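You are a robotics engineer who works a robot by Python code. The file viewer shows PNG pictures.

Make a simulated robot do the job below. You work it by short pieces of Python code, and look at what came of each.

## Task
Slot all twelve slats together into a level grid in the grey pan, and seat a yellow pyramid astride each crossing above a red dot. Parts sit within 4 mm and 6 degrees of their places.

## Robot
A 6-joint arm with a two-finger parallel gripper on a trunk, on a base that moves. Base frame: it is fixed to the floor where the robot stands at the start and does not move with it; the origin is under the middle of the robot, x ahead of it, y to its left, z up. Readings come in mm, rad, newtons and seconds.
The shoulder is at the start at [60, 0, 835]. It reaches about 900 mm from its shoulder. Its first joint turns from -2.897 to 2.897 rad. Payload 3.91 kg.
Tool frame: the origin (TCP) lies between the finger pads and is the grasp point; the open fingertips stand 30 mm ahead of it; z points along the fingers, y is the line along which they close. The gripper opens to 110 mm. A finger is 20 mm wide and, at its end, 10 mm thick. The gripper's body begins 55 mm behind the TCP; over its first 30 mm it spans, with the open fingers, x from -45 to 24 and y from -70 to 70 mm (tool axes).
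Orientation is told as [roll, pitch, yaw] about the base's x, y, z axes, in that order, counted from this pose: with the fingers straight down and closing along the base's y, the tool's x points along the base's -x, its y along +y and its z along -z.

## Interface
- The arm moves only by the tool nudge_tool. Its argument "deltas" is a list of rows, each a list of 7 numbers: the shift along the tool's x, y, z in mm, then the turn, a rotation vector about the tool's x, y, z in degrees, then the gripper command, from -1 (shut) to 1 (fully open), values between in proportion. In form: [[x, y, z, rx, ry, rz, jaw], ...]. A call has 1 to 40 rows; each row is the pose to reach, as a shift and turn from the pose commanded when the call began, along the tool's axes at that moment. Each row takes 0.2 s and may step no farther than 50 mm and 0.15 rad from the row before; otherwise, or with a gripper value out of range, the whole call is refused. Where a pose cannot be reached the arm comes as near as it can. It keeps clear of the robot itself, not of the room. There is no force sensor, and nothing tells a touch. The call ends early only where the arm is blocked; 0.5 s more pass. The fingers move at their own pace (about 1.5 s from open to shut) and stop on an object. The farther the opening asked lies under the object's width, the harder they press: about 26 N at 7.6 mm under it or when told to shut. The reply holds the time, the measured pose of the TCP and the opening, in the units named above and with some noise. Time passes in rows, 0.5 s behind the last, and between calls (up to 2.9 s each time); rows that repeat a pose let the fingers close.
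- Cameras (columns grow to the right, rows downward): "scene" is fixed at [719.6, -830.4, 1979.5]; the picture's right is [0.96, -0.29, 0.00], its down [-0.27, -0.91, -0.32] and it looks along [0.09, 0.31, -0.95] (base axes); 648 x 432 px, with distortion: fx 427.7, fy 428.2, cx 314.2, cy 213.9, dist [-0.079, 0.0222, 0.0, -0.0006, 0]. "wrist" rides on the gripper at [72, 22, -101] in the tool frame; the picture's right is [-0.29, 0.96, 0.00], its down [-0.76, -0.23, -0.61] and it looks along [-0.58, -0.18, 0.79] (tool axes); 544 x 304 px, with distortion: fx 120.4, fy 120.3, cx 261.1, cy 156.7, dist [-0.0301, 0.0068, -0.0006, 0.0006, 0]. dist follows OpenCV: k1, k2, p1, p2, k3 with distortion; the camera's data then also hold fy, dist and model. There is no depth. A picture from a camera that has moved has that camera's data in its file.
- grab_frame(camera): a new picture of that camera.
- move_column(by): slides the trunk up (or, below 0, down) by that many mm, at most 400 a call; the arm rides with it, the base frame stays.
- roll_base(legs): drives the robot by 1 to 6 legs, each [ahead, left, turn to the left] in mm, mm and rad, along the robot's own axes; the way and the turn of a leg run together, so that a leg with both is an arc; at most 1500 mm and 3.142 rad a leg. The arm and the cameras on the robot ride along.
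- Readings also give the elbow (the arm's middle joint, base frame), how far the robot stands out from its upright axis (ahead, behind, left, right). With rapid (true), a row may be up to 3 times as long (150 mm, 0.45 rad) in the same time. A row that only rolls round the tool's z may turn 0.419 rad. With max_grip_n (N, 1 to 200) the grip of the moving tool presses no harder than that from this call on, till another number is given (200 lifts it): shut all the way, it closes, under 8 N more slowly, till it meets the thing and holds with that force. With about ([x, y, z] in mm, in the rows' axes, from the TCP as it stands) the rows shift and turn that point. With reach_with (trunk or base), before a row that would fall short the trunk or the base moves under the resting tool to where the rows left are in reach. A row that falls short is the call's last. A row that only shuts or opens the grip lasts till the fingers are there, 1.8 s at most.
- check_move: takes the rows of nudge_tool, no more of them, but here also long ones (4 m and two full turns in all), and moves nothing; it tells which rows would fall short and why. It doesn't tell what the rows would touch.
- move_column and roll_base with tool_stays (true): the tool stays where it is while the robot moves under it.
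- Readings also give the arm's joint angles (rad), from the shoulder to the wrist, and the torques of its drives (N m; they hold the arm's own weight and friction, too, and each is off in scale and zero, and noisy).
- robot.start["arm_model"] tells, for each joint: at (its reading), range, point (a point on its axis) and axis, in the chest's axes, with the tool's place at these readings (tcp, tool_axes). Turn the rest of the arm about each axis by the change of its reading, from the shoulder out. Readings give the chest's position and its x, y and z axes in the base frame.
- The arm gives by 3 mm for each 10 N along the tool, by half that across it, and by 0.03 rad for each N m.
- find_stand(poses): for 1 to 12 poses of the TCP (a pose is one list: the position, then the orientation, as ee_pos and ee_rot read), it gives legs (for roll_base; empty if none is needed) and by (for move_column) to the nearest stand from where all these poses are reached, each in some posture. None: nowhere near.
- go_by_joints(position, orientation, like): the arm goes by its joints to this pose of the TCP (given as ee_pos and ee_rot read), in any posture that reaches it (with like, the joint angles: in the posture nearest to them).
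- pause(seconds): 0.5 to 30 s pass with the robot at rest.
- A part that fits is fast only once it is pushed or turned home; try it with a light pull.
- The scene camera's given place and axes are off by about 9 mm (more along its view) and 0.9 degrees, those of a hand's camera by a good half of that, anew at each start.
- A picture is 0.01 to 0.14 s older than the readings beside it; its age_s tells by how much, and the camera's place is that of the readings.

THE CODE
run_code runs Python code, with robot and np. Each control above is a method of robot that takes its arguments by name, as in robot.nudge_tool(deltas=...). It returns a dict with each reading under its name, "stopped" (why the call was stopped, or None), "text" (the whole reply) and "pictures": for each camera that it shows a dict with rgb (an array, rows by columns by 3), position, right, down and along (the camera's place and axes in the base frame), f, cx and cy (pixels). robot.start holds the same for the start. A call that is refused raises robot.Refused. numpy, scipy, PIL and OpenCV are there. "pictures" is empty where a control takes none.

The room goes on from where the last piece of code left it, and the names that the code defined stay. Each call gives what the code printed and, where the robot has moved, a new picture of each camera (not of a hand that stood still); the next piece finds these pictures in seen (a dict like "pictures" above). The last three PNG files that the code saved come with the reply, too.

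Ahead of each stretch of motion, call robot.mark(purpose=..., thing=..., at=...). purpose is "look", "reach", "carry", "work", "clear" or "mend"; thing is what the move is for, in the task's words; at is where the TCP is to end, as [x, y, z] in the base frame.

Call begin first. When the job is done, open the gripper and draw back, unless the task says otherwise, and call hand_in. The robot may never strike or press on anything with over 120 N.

Request:
begin()

```text
The code runs in /workdir/runs/start0.
t: 0.0
ee_pos: [320.4, -236.1, 1090.7]
ee_rot: [-0.001, -0.001, 0.0]
width: 110.1
joint angles: [0.737, 0.159, 0.0, 1.03, 0.0, 1.953, -0.737]
joint torques: [0.31, -9.34, -0.04, -7.07, 0.09, 0.1, -0.07]
elbow: [81.6, -21.0, 1197.1]
trunk travel left (down, up): [-275.0, 315.0]
robot x, y, heading: [2.2, -2.1, -0.001]
stands out: [375.0, 296.0, 296.0, 306.0]
chest position: [0.6, 1.0, 834.8]
chest axes: [[1.0, 0.0, -0.0002], [0.0, 1.0, 0.0], [0.0002, 0.0, 1.0]]
at 0 s; pictures: scene, wrist
```

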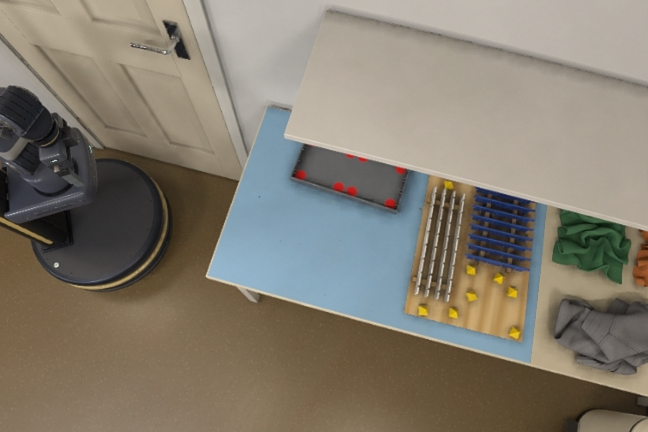

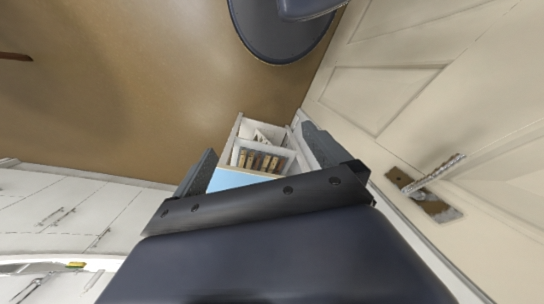

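```python
import pprint
s=robot.start
for k,v in s.items():
    if k!='pictures': print(k, ':', v)
for c,p in s['pictures'].items():
    print(c,{k:(v if k!='rgb' else v.shape) for k,v in p.items()})
from PIL import Image
im=Image.fromarray(s['pictures']['scene']['rgb'])
im.crop((270,120,570,370)).resize((1500,1250),Image.LANCZOS).save('a.png')
im.resize((1296,864),Image.LANCZOS).save('b.png')
```

```text
stopped : None
text : t: 0.0
ee_pos: [320.4, -236.1, 1090.7]
ee_rot: [-0.001, -0.001, 0.0]
width: 110.1
joint angles: [0.737, 0.159, 0.0, 1.03, 0.0, 1.953, -0.737]
joint torques: [0.31, -9.34, -0.04, -7.07, 0.09, 0.1, -0.07]
elbow: [81.6, -21.0, 1197.1]
trunk travel left (down, up): [-275.0, 315.0]
robot x, y, heading: [2.2, -2.1, -0.001]
stands out: [375.0, 296.0, 296.0, 306.0]
chest position: [0.6, 1.0, 834.8]
chest axes: [[1.0, 0.0, -0.0002], [0.0, 1.0, 0.0], [0.0002, 0.0, 1.0]]
t : 0.0
ee_pos : [320.4, -236.1, 1090.7]
ee_rot : [-0.001, -0.001, 0.0]
width : 110.1
joint angles : [0.737, 0.159, 0.0, 1.03, 0.0, 1.953, -0.737]
joint torques : [0.31, -9.34, -0.04, -7.07, 0.09, 0.1, -0.07]
elbow : [81.6, -21.0, 1197.1]
trunk travel left (down, up) : [-275.0, 315.0]
robot x, y, heading : [2.2, -2.1, -0.001]
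stands out : [375.0, 296.0, 296.0, 306.0]
chest position : [0.6, 1.0, 834.8]
chest axes : [[1.0, 0.0, -0.0002], [0.0, 1.0, 0.0], [0.0002, 0.0, 1.0]]
arm_model : {'at': [0.7367, 0.159, 0.0, 1.02992, 0.0, 1.95267, -0.73688], 'range': [[-2.86234, 2.86234], [-1.46608, 2.05949], [0.0, 0.0], [0.03491, 2.6529], [-2.86234, 2.86234], [-2.00713, 2.00713], [-3.00197, 3.00197]], 'point': [[59.9, 0.0, -165.5], [59.9, 0.0, 0.2], [72.6, -11.7, 108.0], [80.5, -18.9, 364.3], [162.7, -93.4, 376.6], [319.8, -235.9, 461.7], [319.8, -235.9, 391.7]], 'axis': [[0.0002, 0.0, -1.0], [0.6718, 0.7407, 0.0001], [0.0, 0.0, 0.0], [0.6718, 0.7407, 0.0001], [0.6873, -0.6235, 0.3727], [0.6718, 0.7407, 0.0001], [0.0001, 0.0, -1.0]], 'slides': [False, False, False, False, False, False, False], 'tcp': [319.8, -235.8, 256.7], 'tool_axes': [[-1.0, -0.0002, -0.0001], [-0.0002, 1.0, 0.0], [0.0001, 0.0, -1.0]]}
scene {'position': array([ 719.6, -830.4, 1979.5]), 'right': array([ 0.957 , -0.2901,  0.    ]), 'down': array([-0.2747, -0.9063, -0.321 ]), 'along': array([ 0.0931,  0.3072, -0.9471]), 'f': 427.7, 'cx': 314.2, 'cy': 213.9, 'fy': 428.2, 'dist': array([-0.079 ,  0.0222,  0.    , -0.0006,  0.    ]), 'model': 'radial', 'age_s': 0.116, 'rgb': (432, 648, 3)}
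wrist {'position': array([ 248.3, -213.2, 1192.5]), 'right': array([2.903e-01, 9.569e-01, 2.000e-04]), 'down': array([ 0.7596, -0.2305,  0.6083]), 'along': array([ 0.5821, -0.1765, -0.7938]), 'f': 120.4, 'cx': 261.1, 'cy': 156.7, 'fy': 120.3, 'dist': array([-0.0301,  0.0068, -0.0006,  0.0006,  0.    ]), 'model': 'radial', 'age_s': 0.137, 'rgb': (304, 544, 3)}
at 0 s; pictures: a.png, b.png
```

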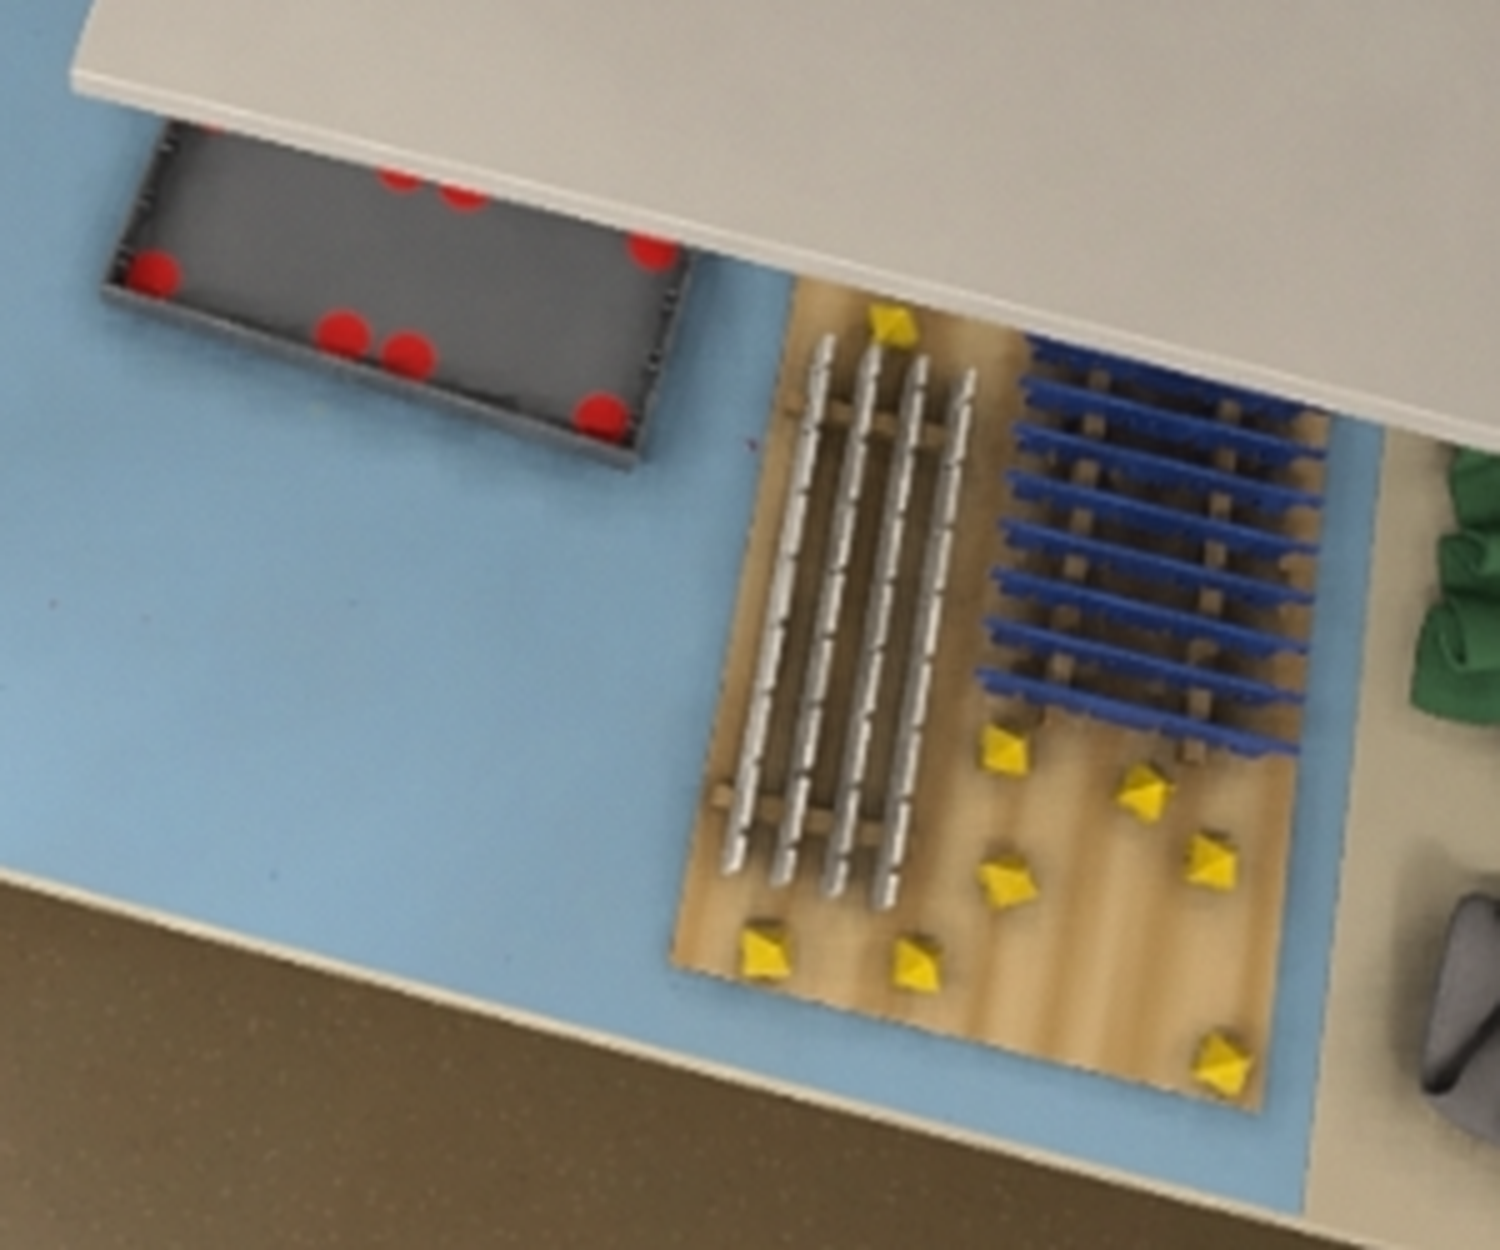

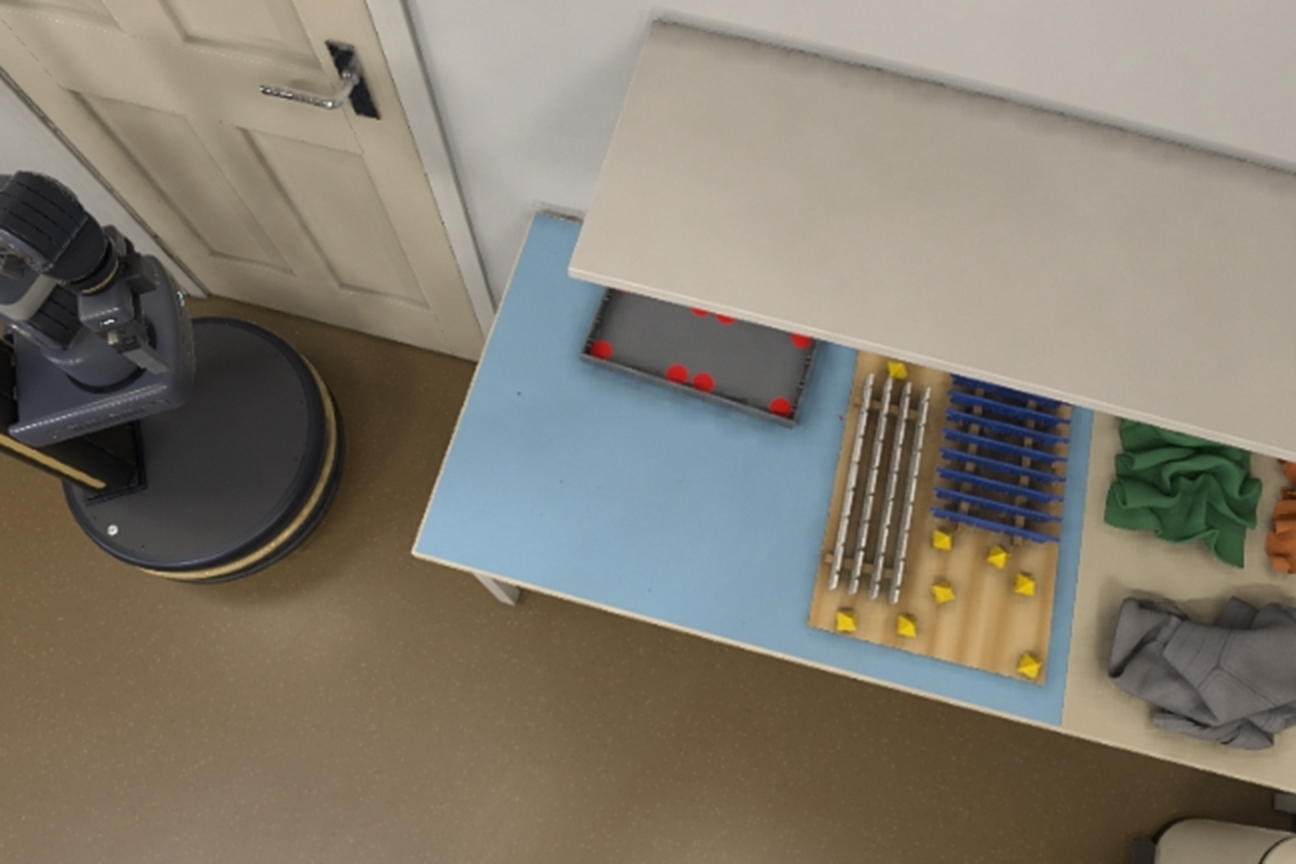

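```python
import cv2, numpy as np
from PIL import Image, ImageDraw
from scipy.spatial.transform import Rotation as Rot
np.set_printoptions(precision=2,suppress=True,linewidth=160)
def Kd(p):
    return np.array([[p['f'],0,p['cx']],[0,p['fy'],p['cy']],[0,0,1.]]), np.array(p['dist'],float)
def Rc(p): return np.array([p['right'],p['down'],p['along']]).T
def ray(p,uv):
    K,d=Kd(p)
    uv=np.array(uv,float).reshape(-1,1,2)
    n=cv2.undistortPointsIter(uv,K,d,None,None,(cv2.TERM_CRITERIA_COUNT|cv2.TERM_CRITERIA_EPS,100,1e-9)).reshape(-1,2)
    return np.c_[n,np.ones(len(n))]@Rc(p).T
def onz(p,uv,z):
    r=ray(p,uv); t=(z-p['position'][2])/r[:,2]
    return p['position']+r*t[:,None]
def proj(p,P):
    K,d=Kd(p)
    Q=(np.array(P,float).reshape(-1,3)-p['position'])@Rc(p)
    return cv2.projectPoints(Q,np.zeros(3),np.zeros(3),K,d)[0].reshape(-1,2)
def grab(cam,n=1):
    ps=[robot.grab_frame(camera=cam)['pictures'][cam] for i in range(n)]
    p=dict(ps[-1]); p['rgb']=np.mean([q['rgb'].astype(np.float32) for q in ps],0)
    for k in ['position','right','down','along']: p[k]=np.mean([q[k] for q in ps],0)
    return p
def show(p,box,s,name,gamma=1):
    a=np.clip(p['rgb'],0,255)/255.
    im=Image.fromarray((a**gamma*255).astype(np.uint8)).crop(box)
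    im=im.resize((int(im.width*s),int(im.height*s)),Image.BICUBIC); im.save(name); return im
S0=grab('scene',12)
show(S0,(280,130,430,230),10,'a.png',0.7)
show(S0,(395,165,555,355),7,'b.png',0.8)
for z in [700,750,800,850,900]:
    print(z, onz(S0,[[206.5,276.5],[268,106],[531,361],[648,398],[291,178],[397,212],[405,313],[522,342]],z)[:,:2].round(0).tolist())
print(onz(S0,[[256,302]],0))
for z in [1100,1200,1300,1400]:
    print(z,onz(S0,[[284.5,135],[327,10],[648,228],[648,86]],z).round(0).tolist())
```

```text
700 [[475.0, -512.0], [806.0, 10.0], [1317.0, -1029.0], [1607.0, -1233.0], [809.0, -276.0], [1099.0, -486.0], [1012.0, -788.0], [1314.0, -972.0]]
750 [[485.0, -525.0], [803.0, -23.0], [1294.0, -1021.0], [1572.0, -1217.0], [805.0, -297.0], [1084.0, -499.0], [1001.0, -790.0], [1291.0, -966.0]]
800 [[494.0, -537.0], [800.0, -56.0], [1271.0, -1014.0], [1538.0, -1202.0], [802.0, -319.0], [1069.0, -512.0], [990.0, -792.0], [1268.0, -961.0]]
850 [[504.0, -549.0], [796.0, -89.0], [1247.0, -1006.0], [1503.0, -1186.0], [798.0, -341.0], [1054.0, -526.0], [978.0, -793.0], [1245.0, -955.0]]
900 [[514.0, -562.0], [793.0, -122.0], [1224.0, -998.0], [1468.0, -1170.0], [795.0, -362.0], [1039.0, -539.0], [967.0, -795.0], [1221.0, -950.0]]
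[[ 535.08 -518.82    0.  ]]
1100 [[796.0, -340.0, 1100.0], [1004.0, -11.0, 1100.0], [1514.0, -795.0, 1100.0], [1722.0, -463.0, 1100.0]]
1200 [[787.0, -396.0, 1200.0], [971.0, -104.0, 1200.0], [1423.0, -799.0, 1200.0], [1608.0, -505.0, 1200.0]]
1300 [[779.0, -452.0, 1300.0], [939.0, -197.0, 1300.0], [1333.0, -803.0, 1300.0], [1494.0, -546.0, 1300.0]]
1400 [[770.0, -507.0, 1400.0], [907.0, -290.0, 1400.0], [1243.0, -807.0, 1400.0], [1380.0, -588.0, 1400.0]]
at 0 s; pictures: a.png, b.png
```

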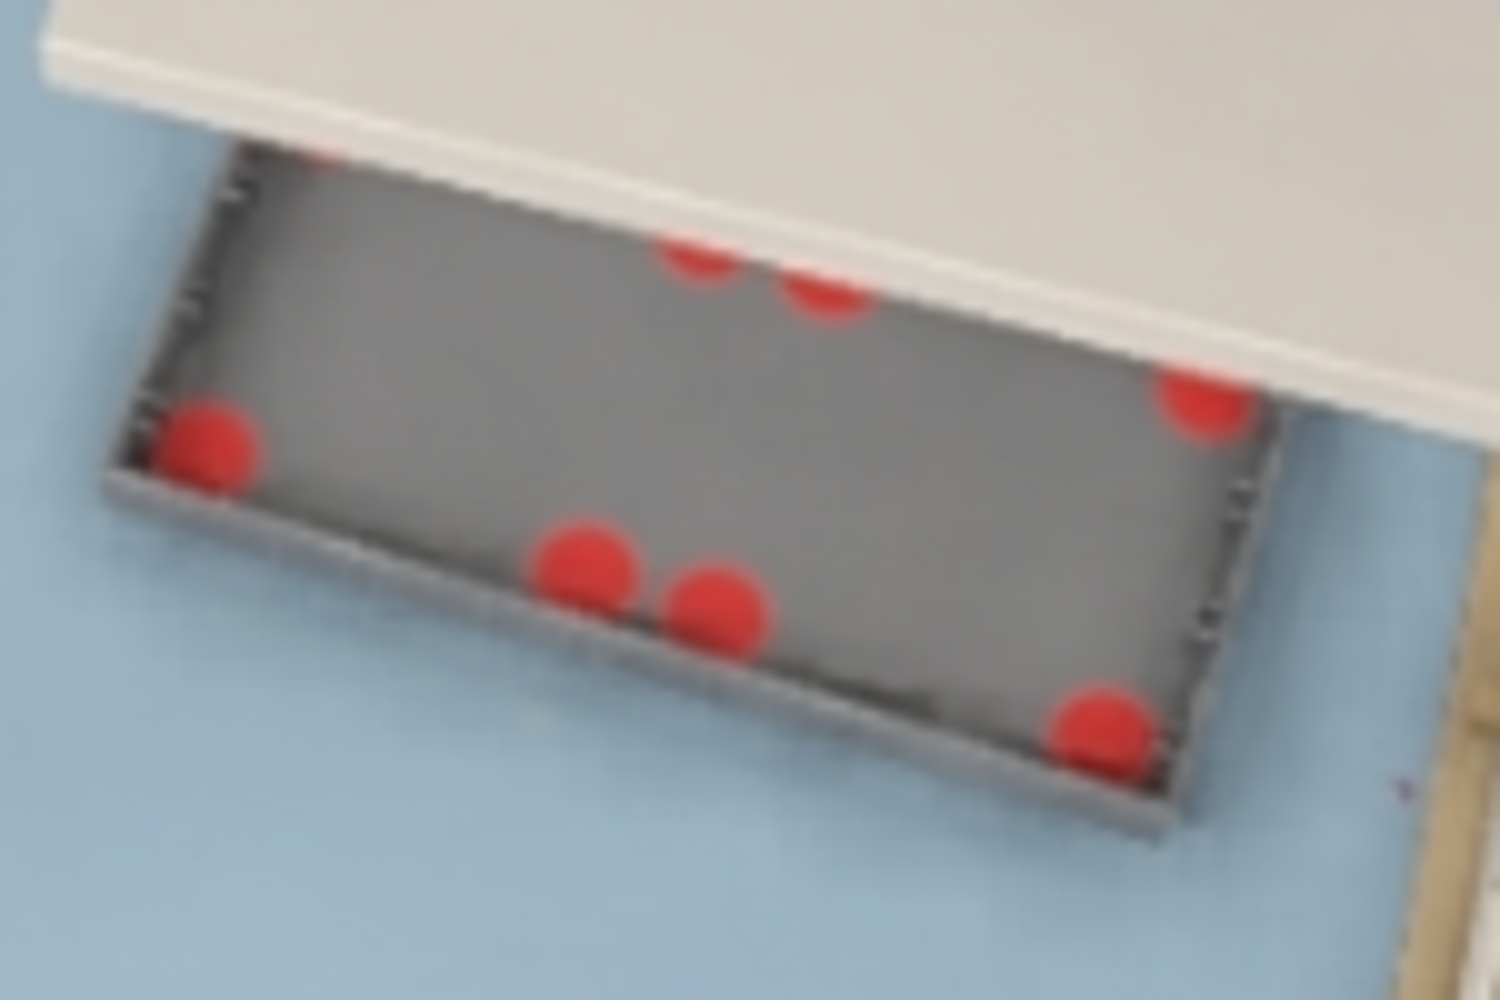

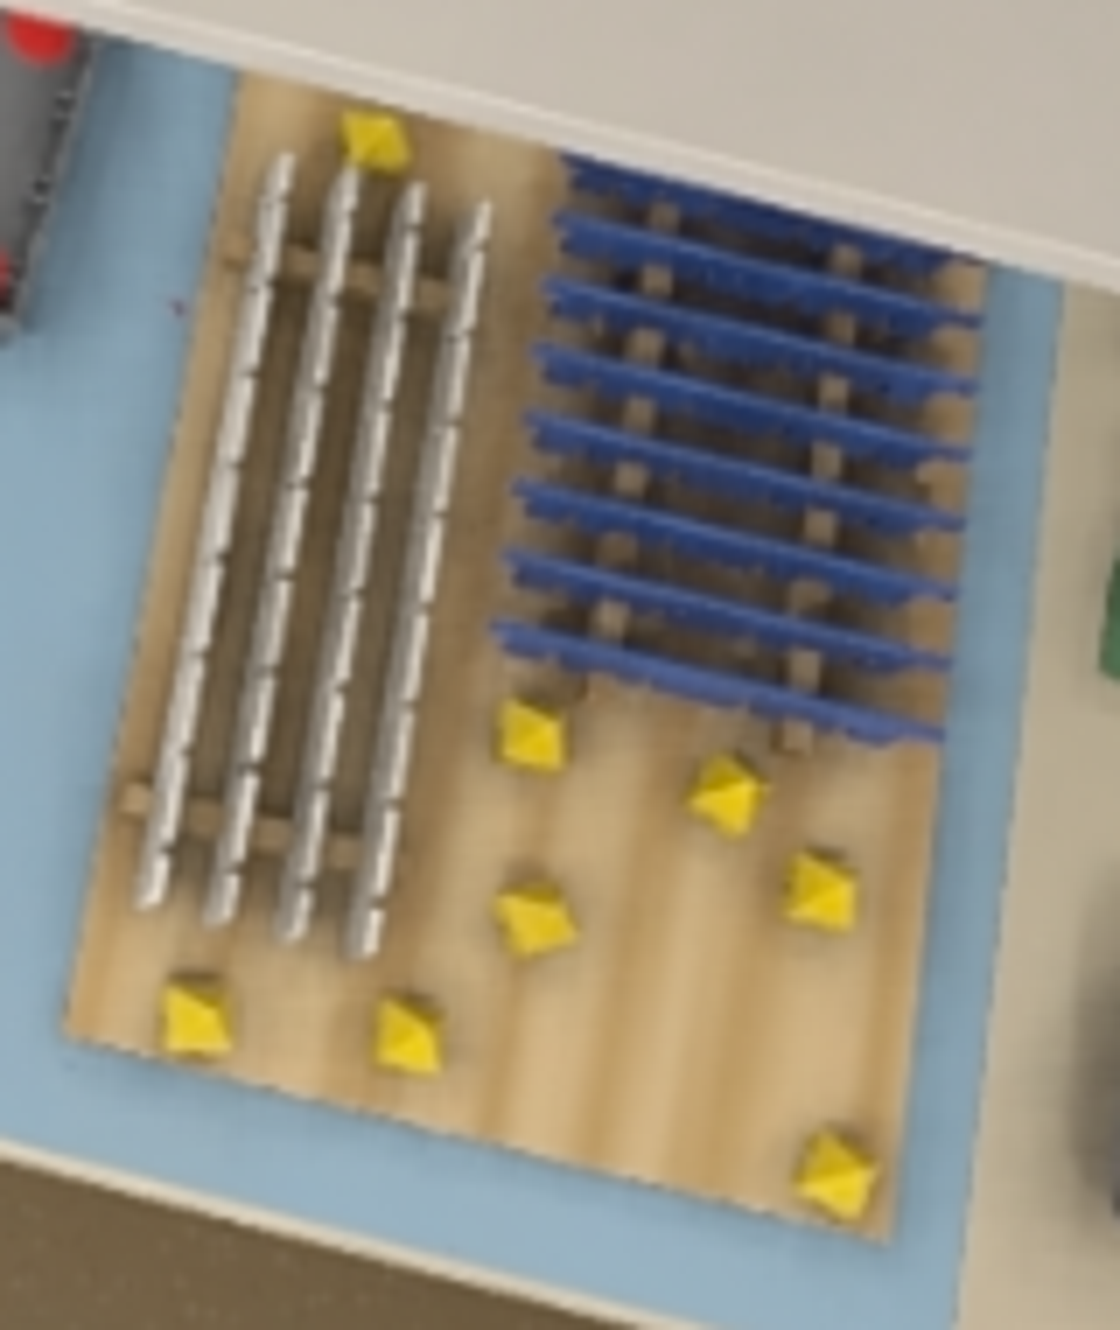

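```python
W0=grab('wrist',8)
show(W0,(170,90,370,220),7,'a.png')
show(S0,(0,60,280,330),5,'b.png',0.7)
```

```text
at 0 s; pictures: a.png, b.png
```

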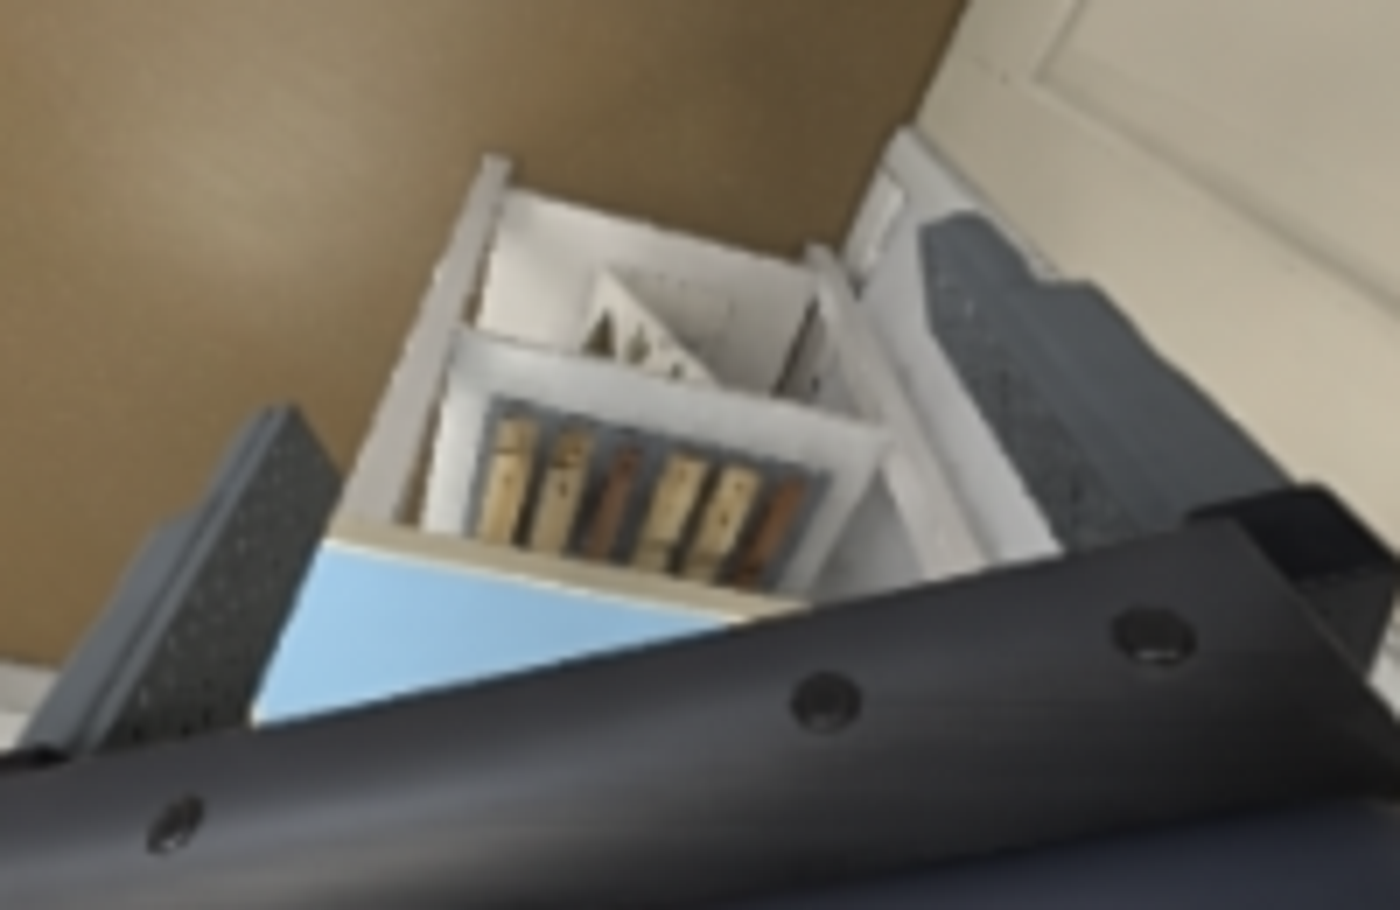

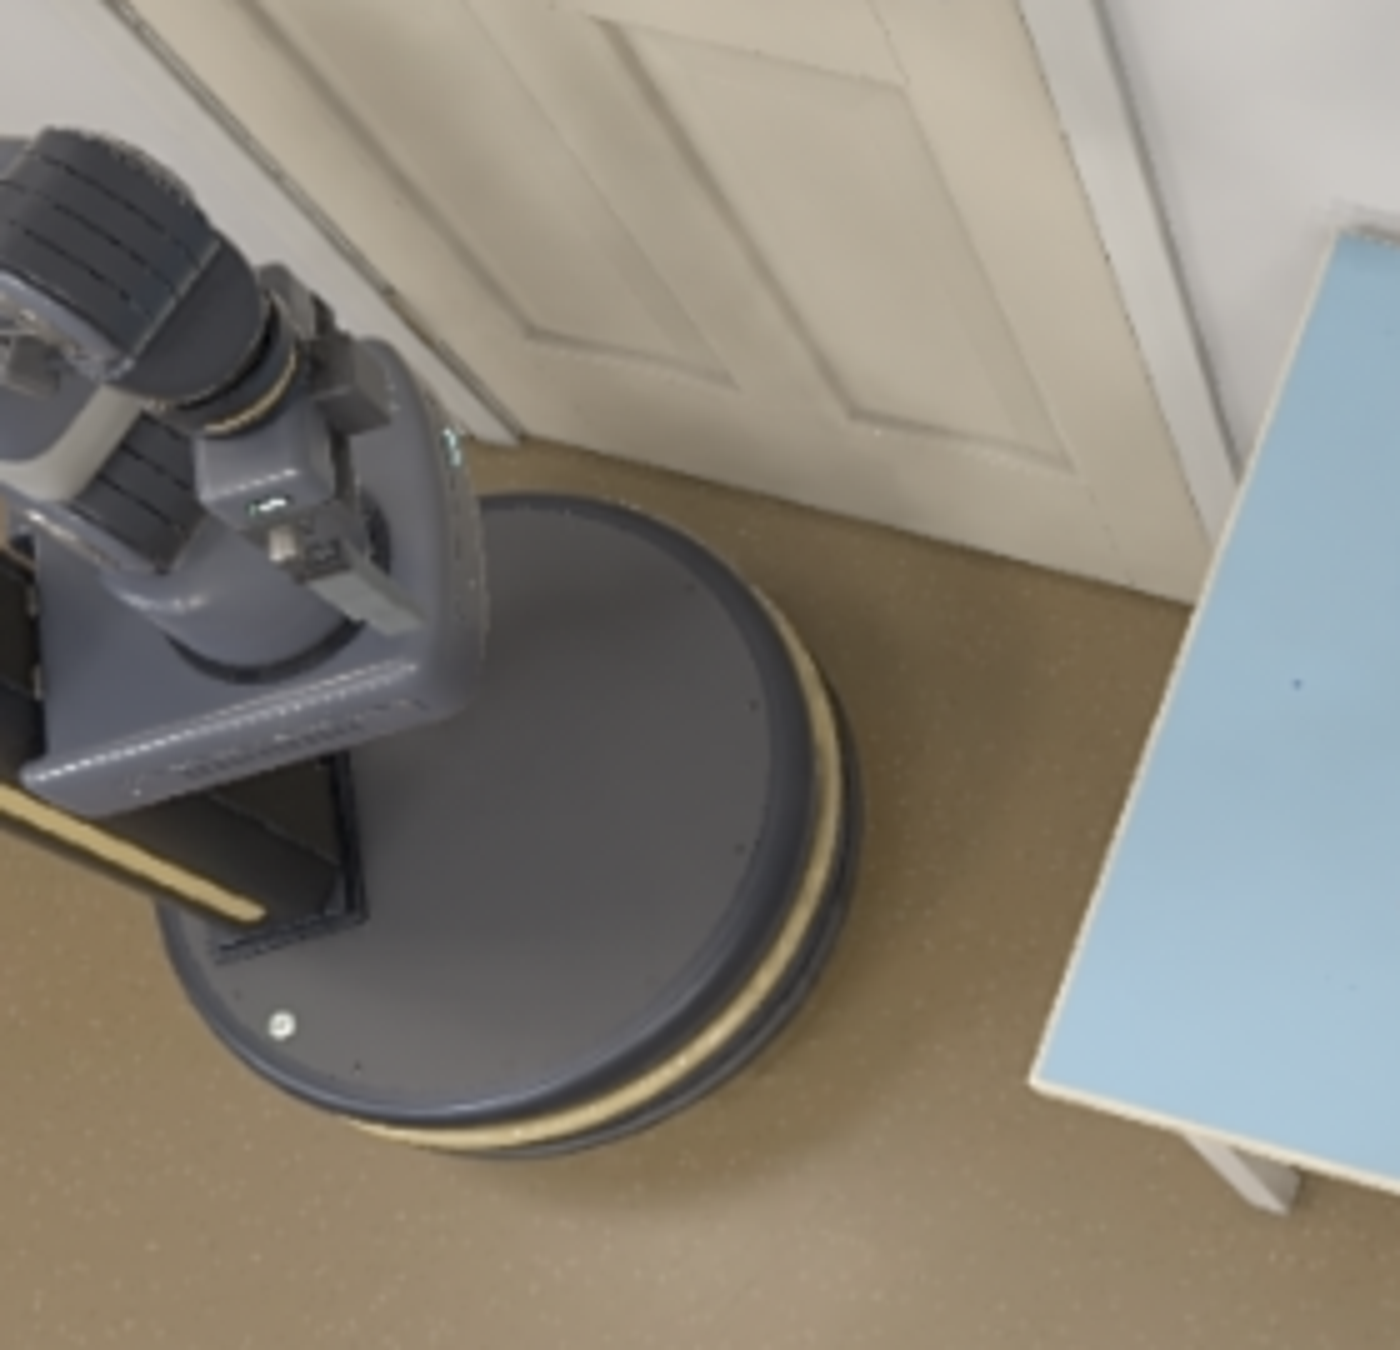

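```python
def tri(obs):
    A=np.zeros((3,3));b=np.zeros(3);L=[]
    for p,uv in obs:
        r=ray(p,uv)[0]; r/=np.linalg.norm(r); M=np.eye(3)-np.outer(r,r); A+=M;b+=M@p['position'];L.append((M,p['position']))
    X=np.linalg.solve(A,b); return X,[round(float(np.linalg.norm(M@(X-o))),1) for M,o in L]
print(tri([(S0,(1035/5-.5,60+1080/5-.5)),(W0,(170+325/7-.5,90+538/7-.5))]))
print('leg',onz(S0,[[1283/5-.5,60+1212/5-.5]],0),onz(W0,[[170+487/7-.5,90+155/7-.5]],0))
print('door',onz(S0,[[525/5-.5,60+438/5-.5],[1190/5-.5,60+605/5-.5]],0))
print('back leg',onz(W0,[[170+810/7-.5,90+245/7-.5]],0))
print('lower shelf ray', [onz(W0,[[170+510/7-.5,90+187/7-.5]],z) for z in (50,100,150,200)])
```

```text
(array([ 511.7 , -519.51,  801.58]), [22.2, 22.2])
leg [[ 535.63 -518.51    0.  ]] [[ 531.52 -523.13    0.  ]]
door [[-34.97 487.16   0.  ]
 [596.17  93.35  -0.  ]]
back leg [[ 792.3  -116.67    0.  ]]
lower shelf ray [array([[ 568.61, -497.04,   50.  ]]), array([[ 554.59, -484.62,  100.  ]]), array([[ 540.57, -472.2 ,  150.  ]]), array([[ 526.56, -459.78,  200.  ]])]
at 0 s; pictures: none, as the robot has not moved
```

```python
for z in (700,750,780,800,850,900):
    a=onz(S0,[[1035/5-.5,60+1080/5-.5],[1340/5-.5,60+237/5-.5]],z)[:,:2]
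    w=onz(W0,[[170+330/7-.5,90+541/7-.5],[170+725/7-.5,90+622/7-.5]],z)[:,:2]
    d=(a[1]-a[0]);L=np.linalg.norm(d);d/=L;n=np.array([d[1],-d[0]])
    print(z,a.round().tolist(),round(L),((w-a[0])@n).round(1),((w-a[0])@d).round(1), np.degrees(np.arctan2(d[1],d[0])))
```

```text
700 [[476.0, -509.0], [804.0, 7.0]] 611 [146.5 150.9] [ 10.7 341.8] 57.556218490019475
750 [[486.0, -522.0], [801.0, -26.0]] 587 [81.2 85.2] [ 28.  325.5] 57.556218490019475
780 [[491.0, -529.0], [799.0, -46.0]] 573 [42.  45.8] [ 38.4 315.8] 57.556218490019475
800 [[495.0, -534.0], [797.0, -59.0]] 563 [15.9 19.5] [ 45.4 309.3] 57.55621849001949
850 [[505.0, -547.0], [794.0, -91.0]] 539 [-49.3 -46.3] [ 62.7 293. ] 57.556218490019475
900 [[514.0, -559.0], [791.0, -124.0]] 516 [-114.6 -112. ] [ 80.1 276.7] 57.556218490019475
at 0 s; pictures: none, as the robot has not moved
```

```python
ZT=812.
c=onz(S0,[[206.5,275.5],[531,361],[648,392]],ZT); print(c, np.degrees(np.arctan2(*(c[1]-c[0])[1::-1])))
TH=np.radians(-32.0); O=np.array([497.,-537.,0])
RT=Rot.from_euler('z',TH).as_matrix()
def T2B(P): return np.array(P,float)@RT.T+O
def B2T(P): return (np.array(P,float)-O)@RT
def ortho(p,u0,u1,v0,v1,z,s,name=None,gamma=1,grid=50):
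    us=u0+(np.arange(int((u1-u0)*s))+.5)/s; vs=v1-(np.arange(int((v1-v0)*s))+.5)/s
    U,V=np.meshgrid(us,vs); P=T2B(np.c_[U.ravel(),V.ravel(),np.full(U.size,z)])
    uv=projf(p,P).astype(np.float32).reshape(*U.shape,2)
    im=cv2.remap(p['rgb'].astype(np.float32),uv[...,0],uv[...,1],cv2.INTER_CUBIC)
    if name:
        I=Image.fromarray((np.clip(im/255,0,1)**gamma*255).astype(np.uint8)); D=ImageDraw.Draw(I,'RGBA')
        if grid:
            for u in np.arange(np.ceil(u0/grid)*grid,u1,grid):
                D.line([((u-u0)*s,0),((u-u0)*s,I.height)],fill=(0,255,0,70)); D.text(((u-u0)*s+2,2),str(int(u)),fill=(255,0,255))
            for v in np.arange(np.ceil(v0/grid)*grid,v1,grid):
                D.line([(0,(v1-v)*s),(I.width,(v1-v)*s)],fill=(0,255,0,70)); D.text((2,(v1-v)*s+2),str(int(v)),fill=(255,0,255))
        I.save(name)
    return im
def projf(p,P):
    Q=(np.array(P,float).reshape(-1,3)-p['position'])@Rc(p)
    z=np.maximum(Q[:,2],1e-3); x=Q[:,0]/z;y=Q[:,1]/z; r2=x*x+y*y; k1,k2,p1,p2,k3=p['dist']
    r2=np.minimum(r2,50)
    g=1+k1*r2+k2*r2**2+k3*r2**3
    xd=x*g+2*p1*x*y+p2*(r2+2*x*x); yd=y*g+p1*(r2+2*y*y)+2*p2*x*y
    return np.clip(np.c_[xd*p['f']+p['cx'],yd*p['fy']+p['cy']],-1e4,1e4)
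ortho(S0,-50,1000,-50,620,ZT,1.5,'a.png')
print('door',B2T(onz(S0,[[525/5-.5,60+438/5-.5],[1190/5-.5,60+605/5-.5]],0)))
print('robot',B2T([0,0,0]),'cam',B2T(S0['position']), 'leg',B2T([535,-519,0]),B2T([792,-117,0]))
for z in [1200,1250,1280,1300,1350]:
    print(z,B2T(onz(S0,[[284.5,134],[327,10],[648,222],[648,86]],z)).round(0).tolist())
```

```text
[[  497.37  -537.23   812.  ]
 [ 1265.08 -1011.72   812.  ]
 [ 1536.89 -1184.61   812.  ]] -31.718931940985723
door [[-993.86  586.63    0.  ]
 [-249.93  587.11   -0.  ]]
robot [-706.05  192.03    0.  ] cam [ 344.25 -130.86 1979.5 ] leg [22.69 35.4   0.  ] [ 27.61 512.51   0.  ]
1200 [[171.0, 276.0, 1200.0], [173.0, 618.0, 1200.0], [924.0, 282.0, 1200.0], [925.0, 616.0, 1200.0]]
1250 [[182.0, 250.0, 1250.0], [184.0, 570.0, 1250.0], [887.0, 256.0, 1250.0], [888.0, 568.0, 1250.0]]
1280 [[189.0, 234.0, 1280.0], [190.0, 542.0, 1280.0], [865.0, 240.0, 1280.0], [866.0, 540.0, 1280.0]]
1300 [[193.0, 224.0, 1300.0], [195.0, 522.0, 1300.0], [850.0, 229.0, 1300.0], [851.0, 521.0, 1300.0]]
1350 [[204.0, 198.0, 1350.0], [206.0, 474.0, 1350.0], [813.0, 203.0, 1350.0], [814.0, 473.0, 1350.0]]
at 0 s; pictures: a.png
```

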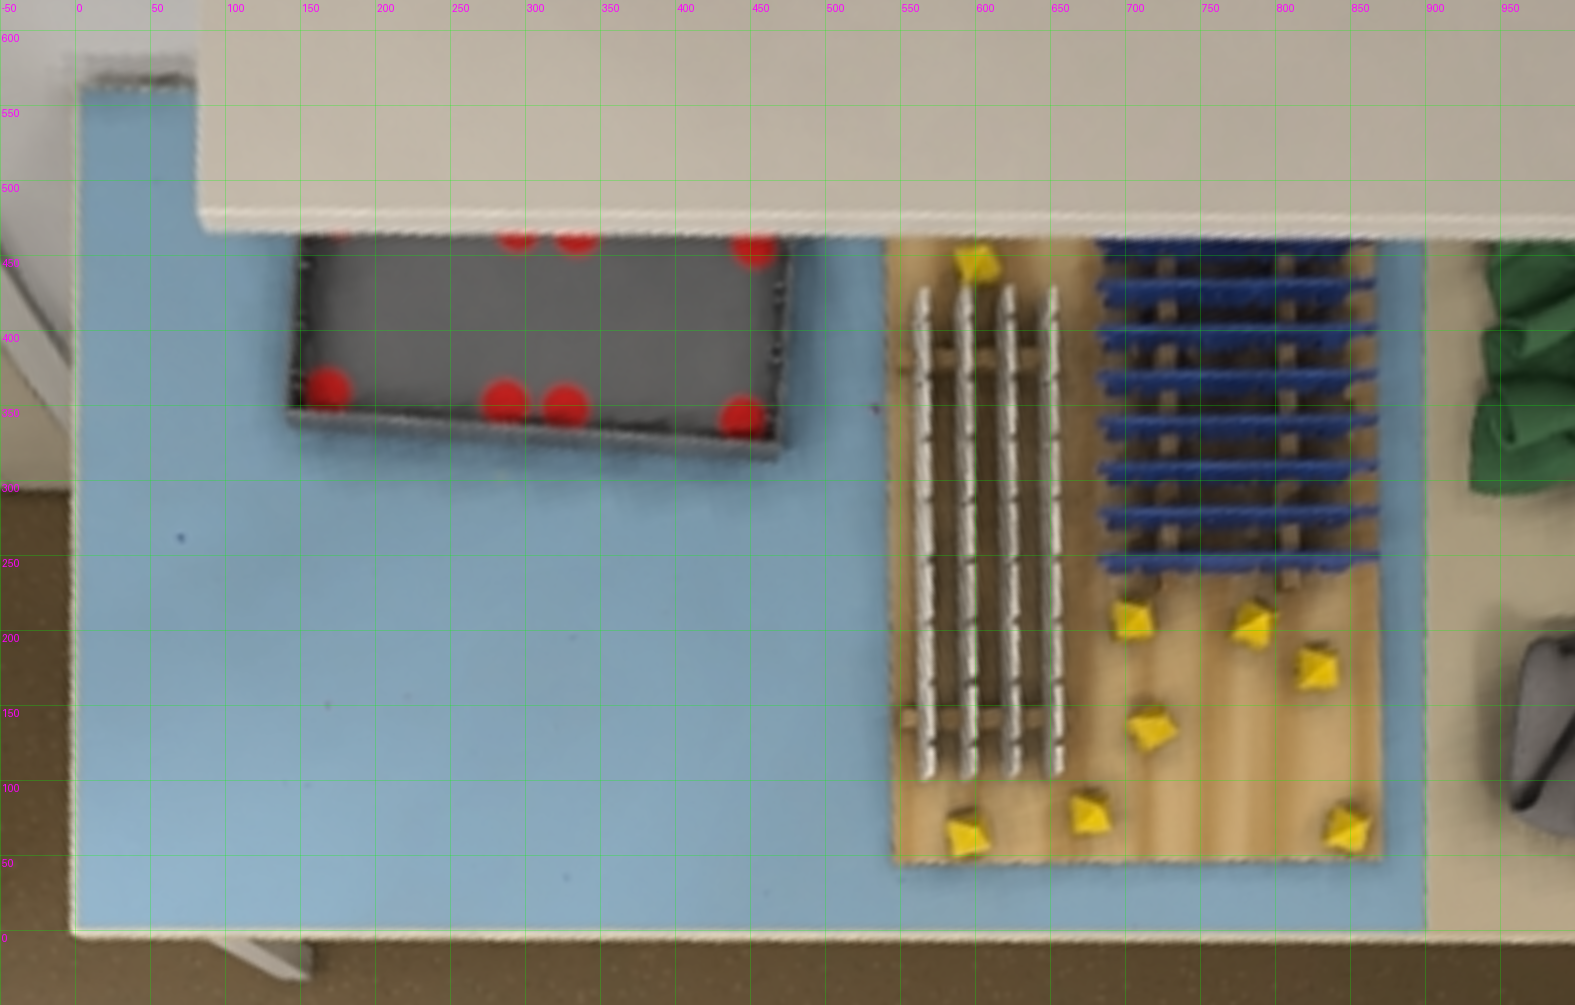

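```python
AM=robot.start['arm_model']
ch=np.array(robot.start['chest position'])
pts=np.array(AM['point'])+ch
I=show(S0,(0,60,160,260),7,'a.png',0.6); D=ImageDraw.Draw(I)
for P in list(pts)+[np.array(AM['tcp'])+ch, np.array(AM['tcp'])+ch-[0,0,30], pts[5]+[0,0,50], pts[5]+[0,0,100],W0['position']]:
    x,y=(proj(S0,P)[0]+.5-[0,60])*7; D.ellipse([x-4,y-4,x+4,y+4],fill='red')
I.save('a.png')
for z in (600,670): print(z,onz(S0,[[96,180],[92,200],[8,218],[85,140]],z))
for z in (200,250,300): print(z,onz(S0,[[163,215],[110,285]],z))
ortho(W0,-1800,1200,-1800,700,0,0.4,'b.png',grid=200)
ortho(S0,-1800,1600,-1200,700,0,0.4,'c.png',grid=200)
```

```text
600 [[ 146.75  -34.78  600.  ]
 [ 123.15 -107.21  600.  ]
 [-180.36  -84.94  600.  ]
 [ 125.97  140.09  600.  ]]
670 [[ 175.81  -75.15  670.  ]
 [ 153.41 -143.91  670.  ]
 [-134.69 -122.76  670.  ]
 [ 156.09   90.84  670.  ]]
200 [[ 252.13  -63.84  200.  ]
 [ -24.77 -306.3   200.  ]]
250 [[ 265.26  -85.38  250.  ]
 [  -3.86 -321.02  250.  ]]
300 [[ 278.4  -106.92  300.  ]
 [  17.06 -335.75  300.  ]]
at 0 s; pictures: a.png, b.png, c.png
```

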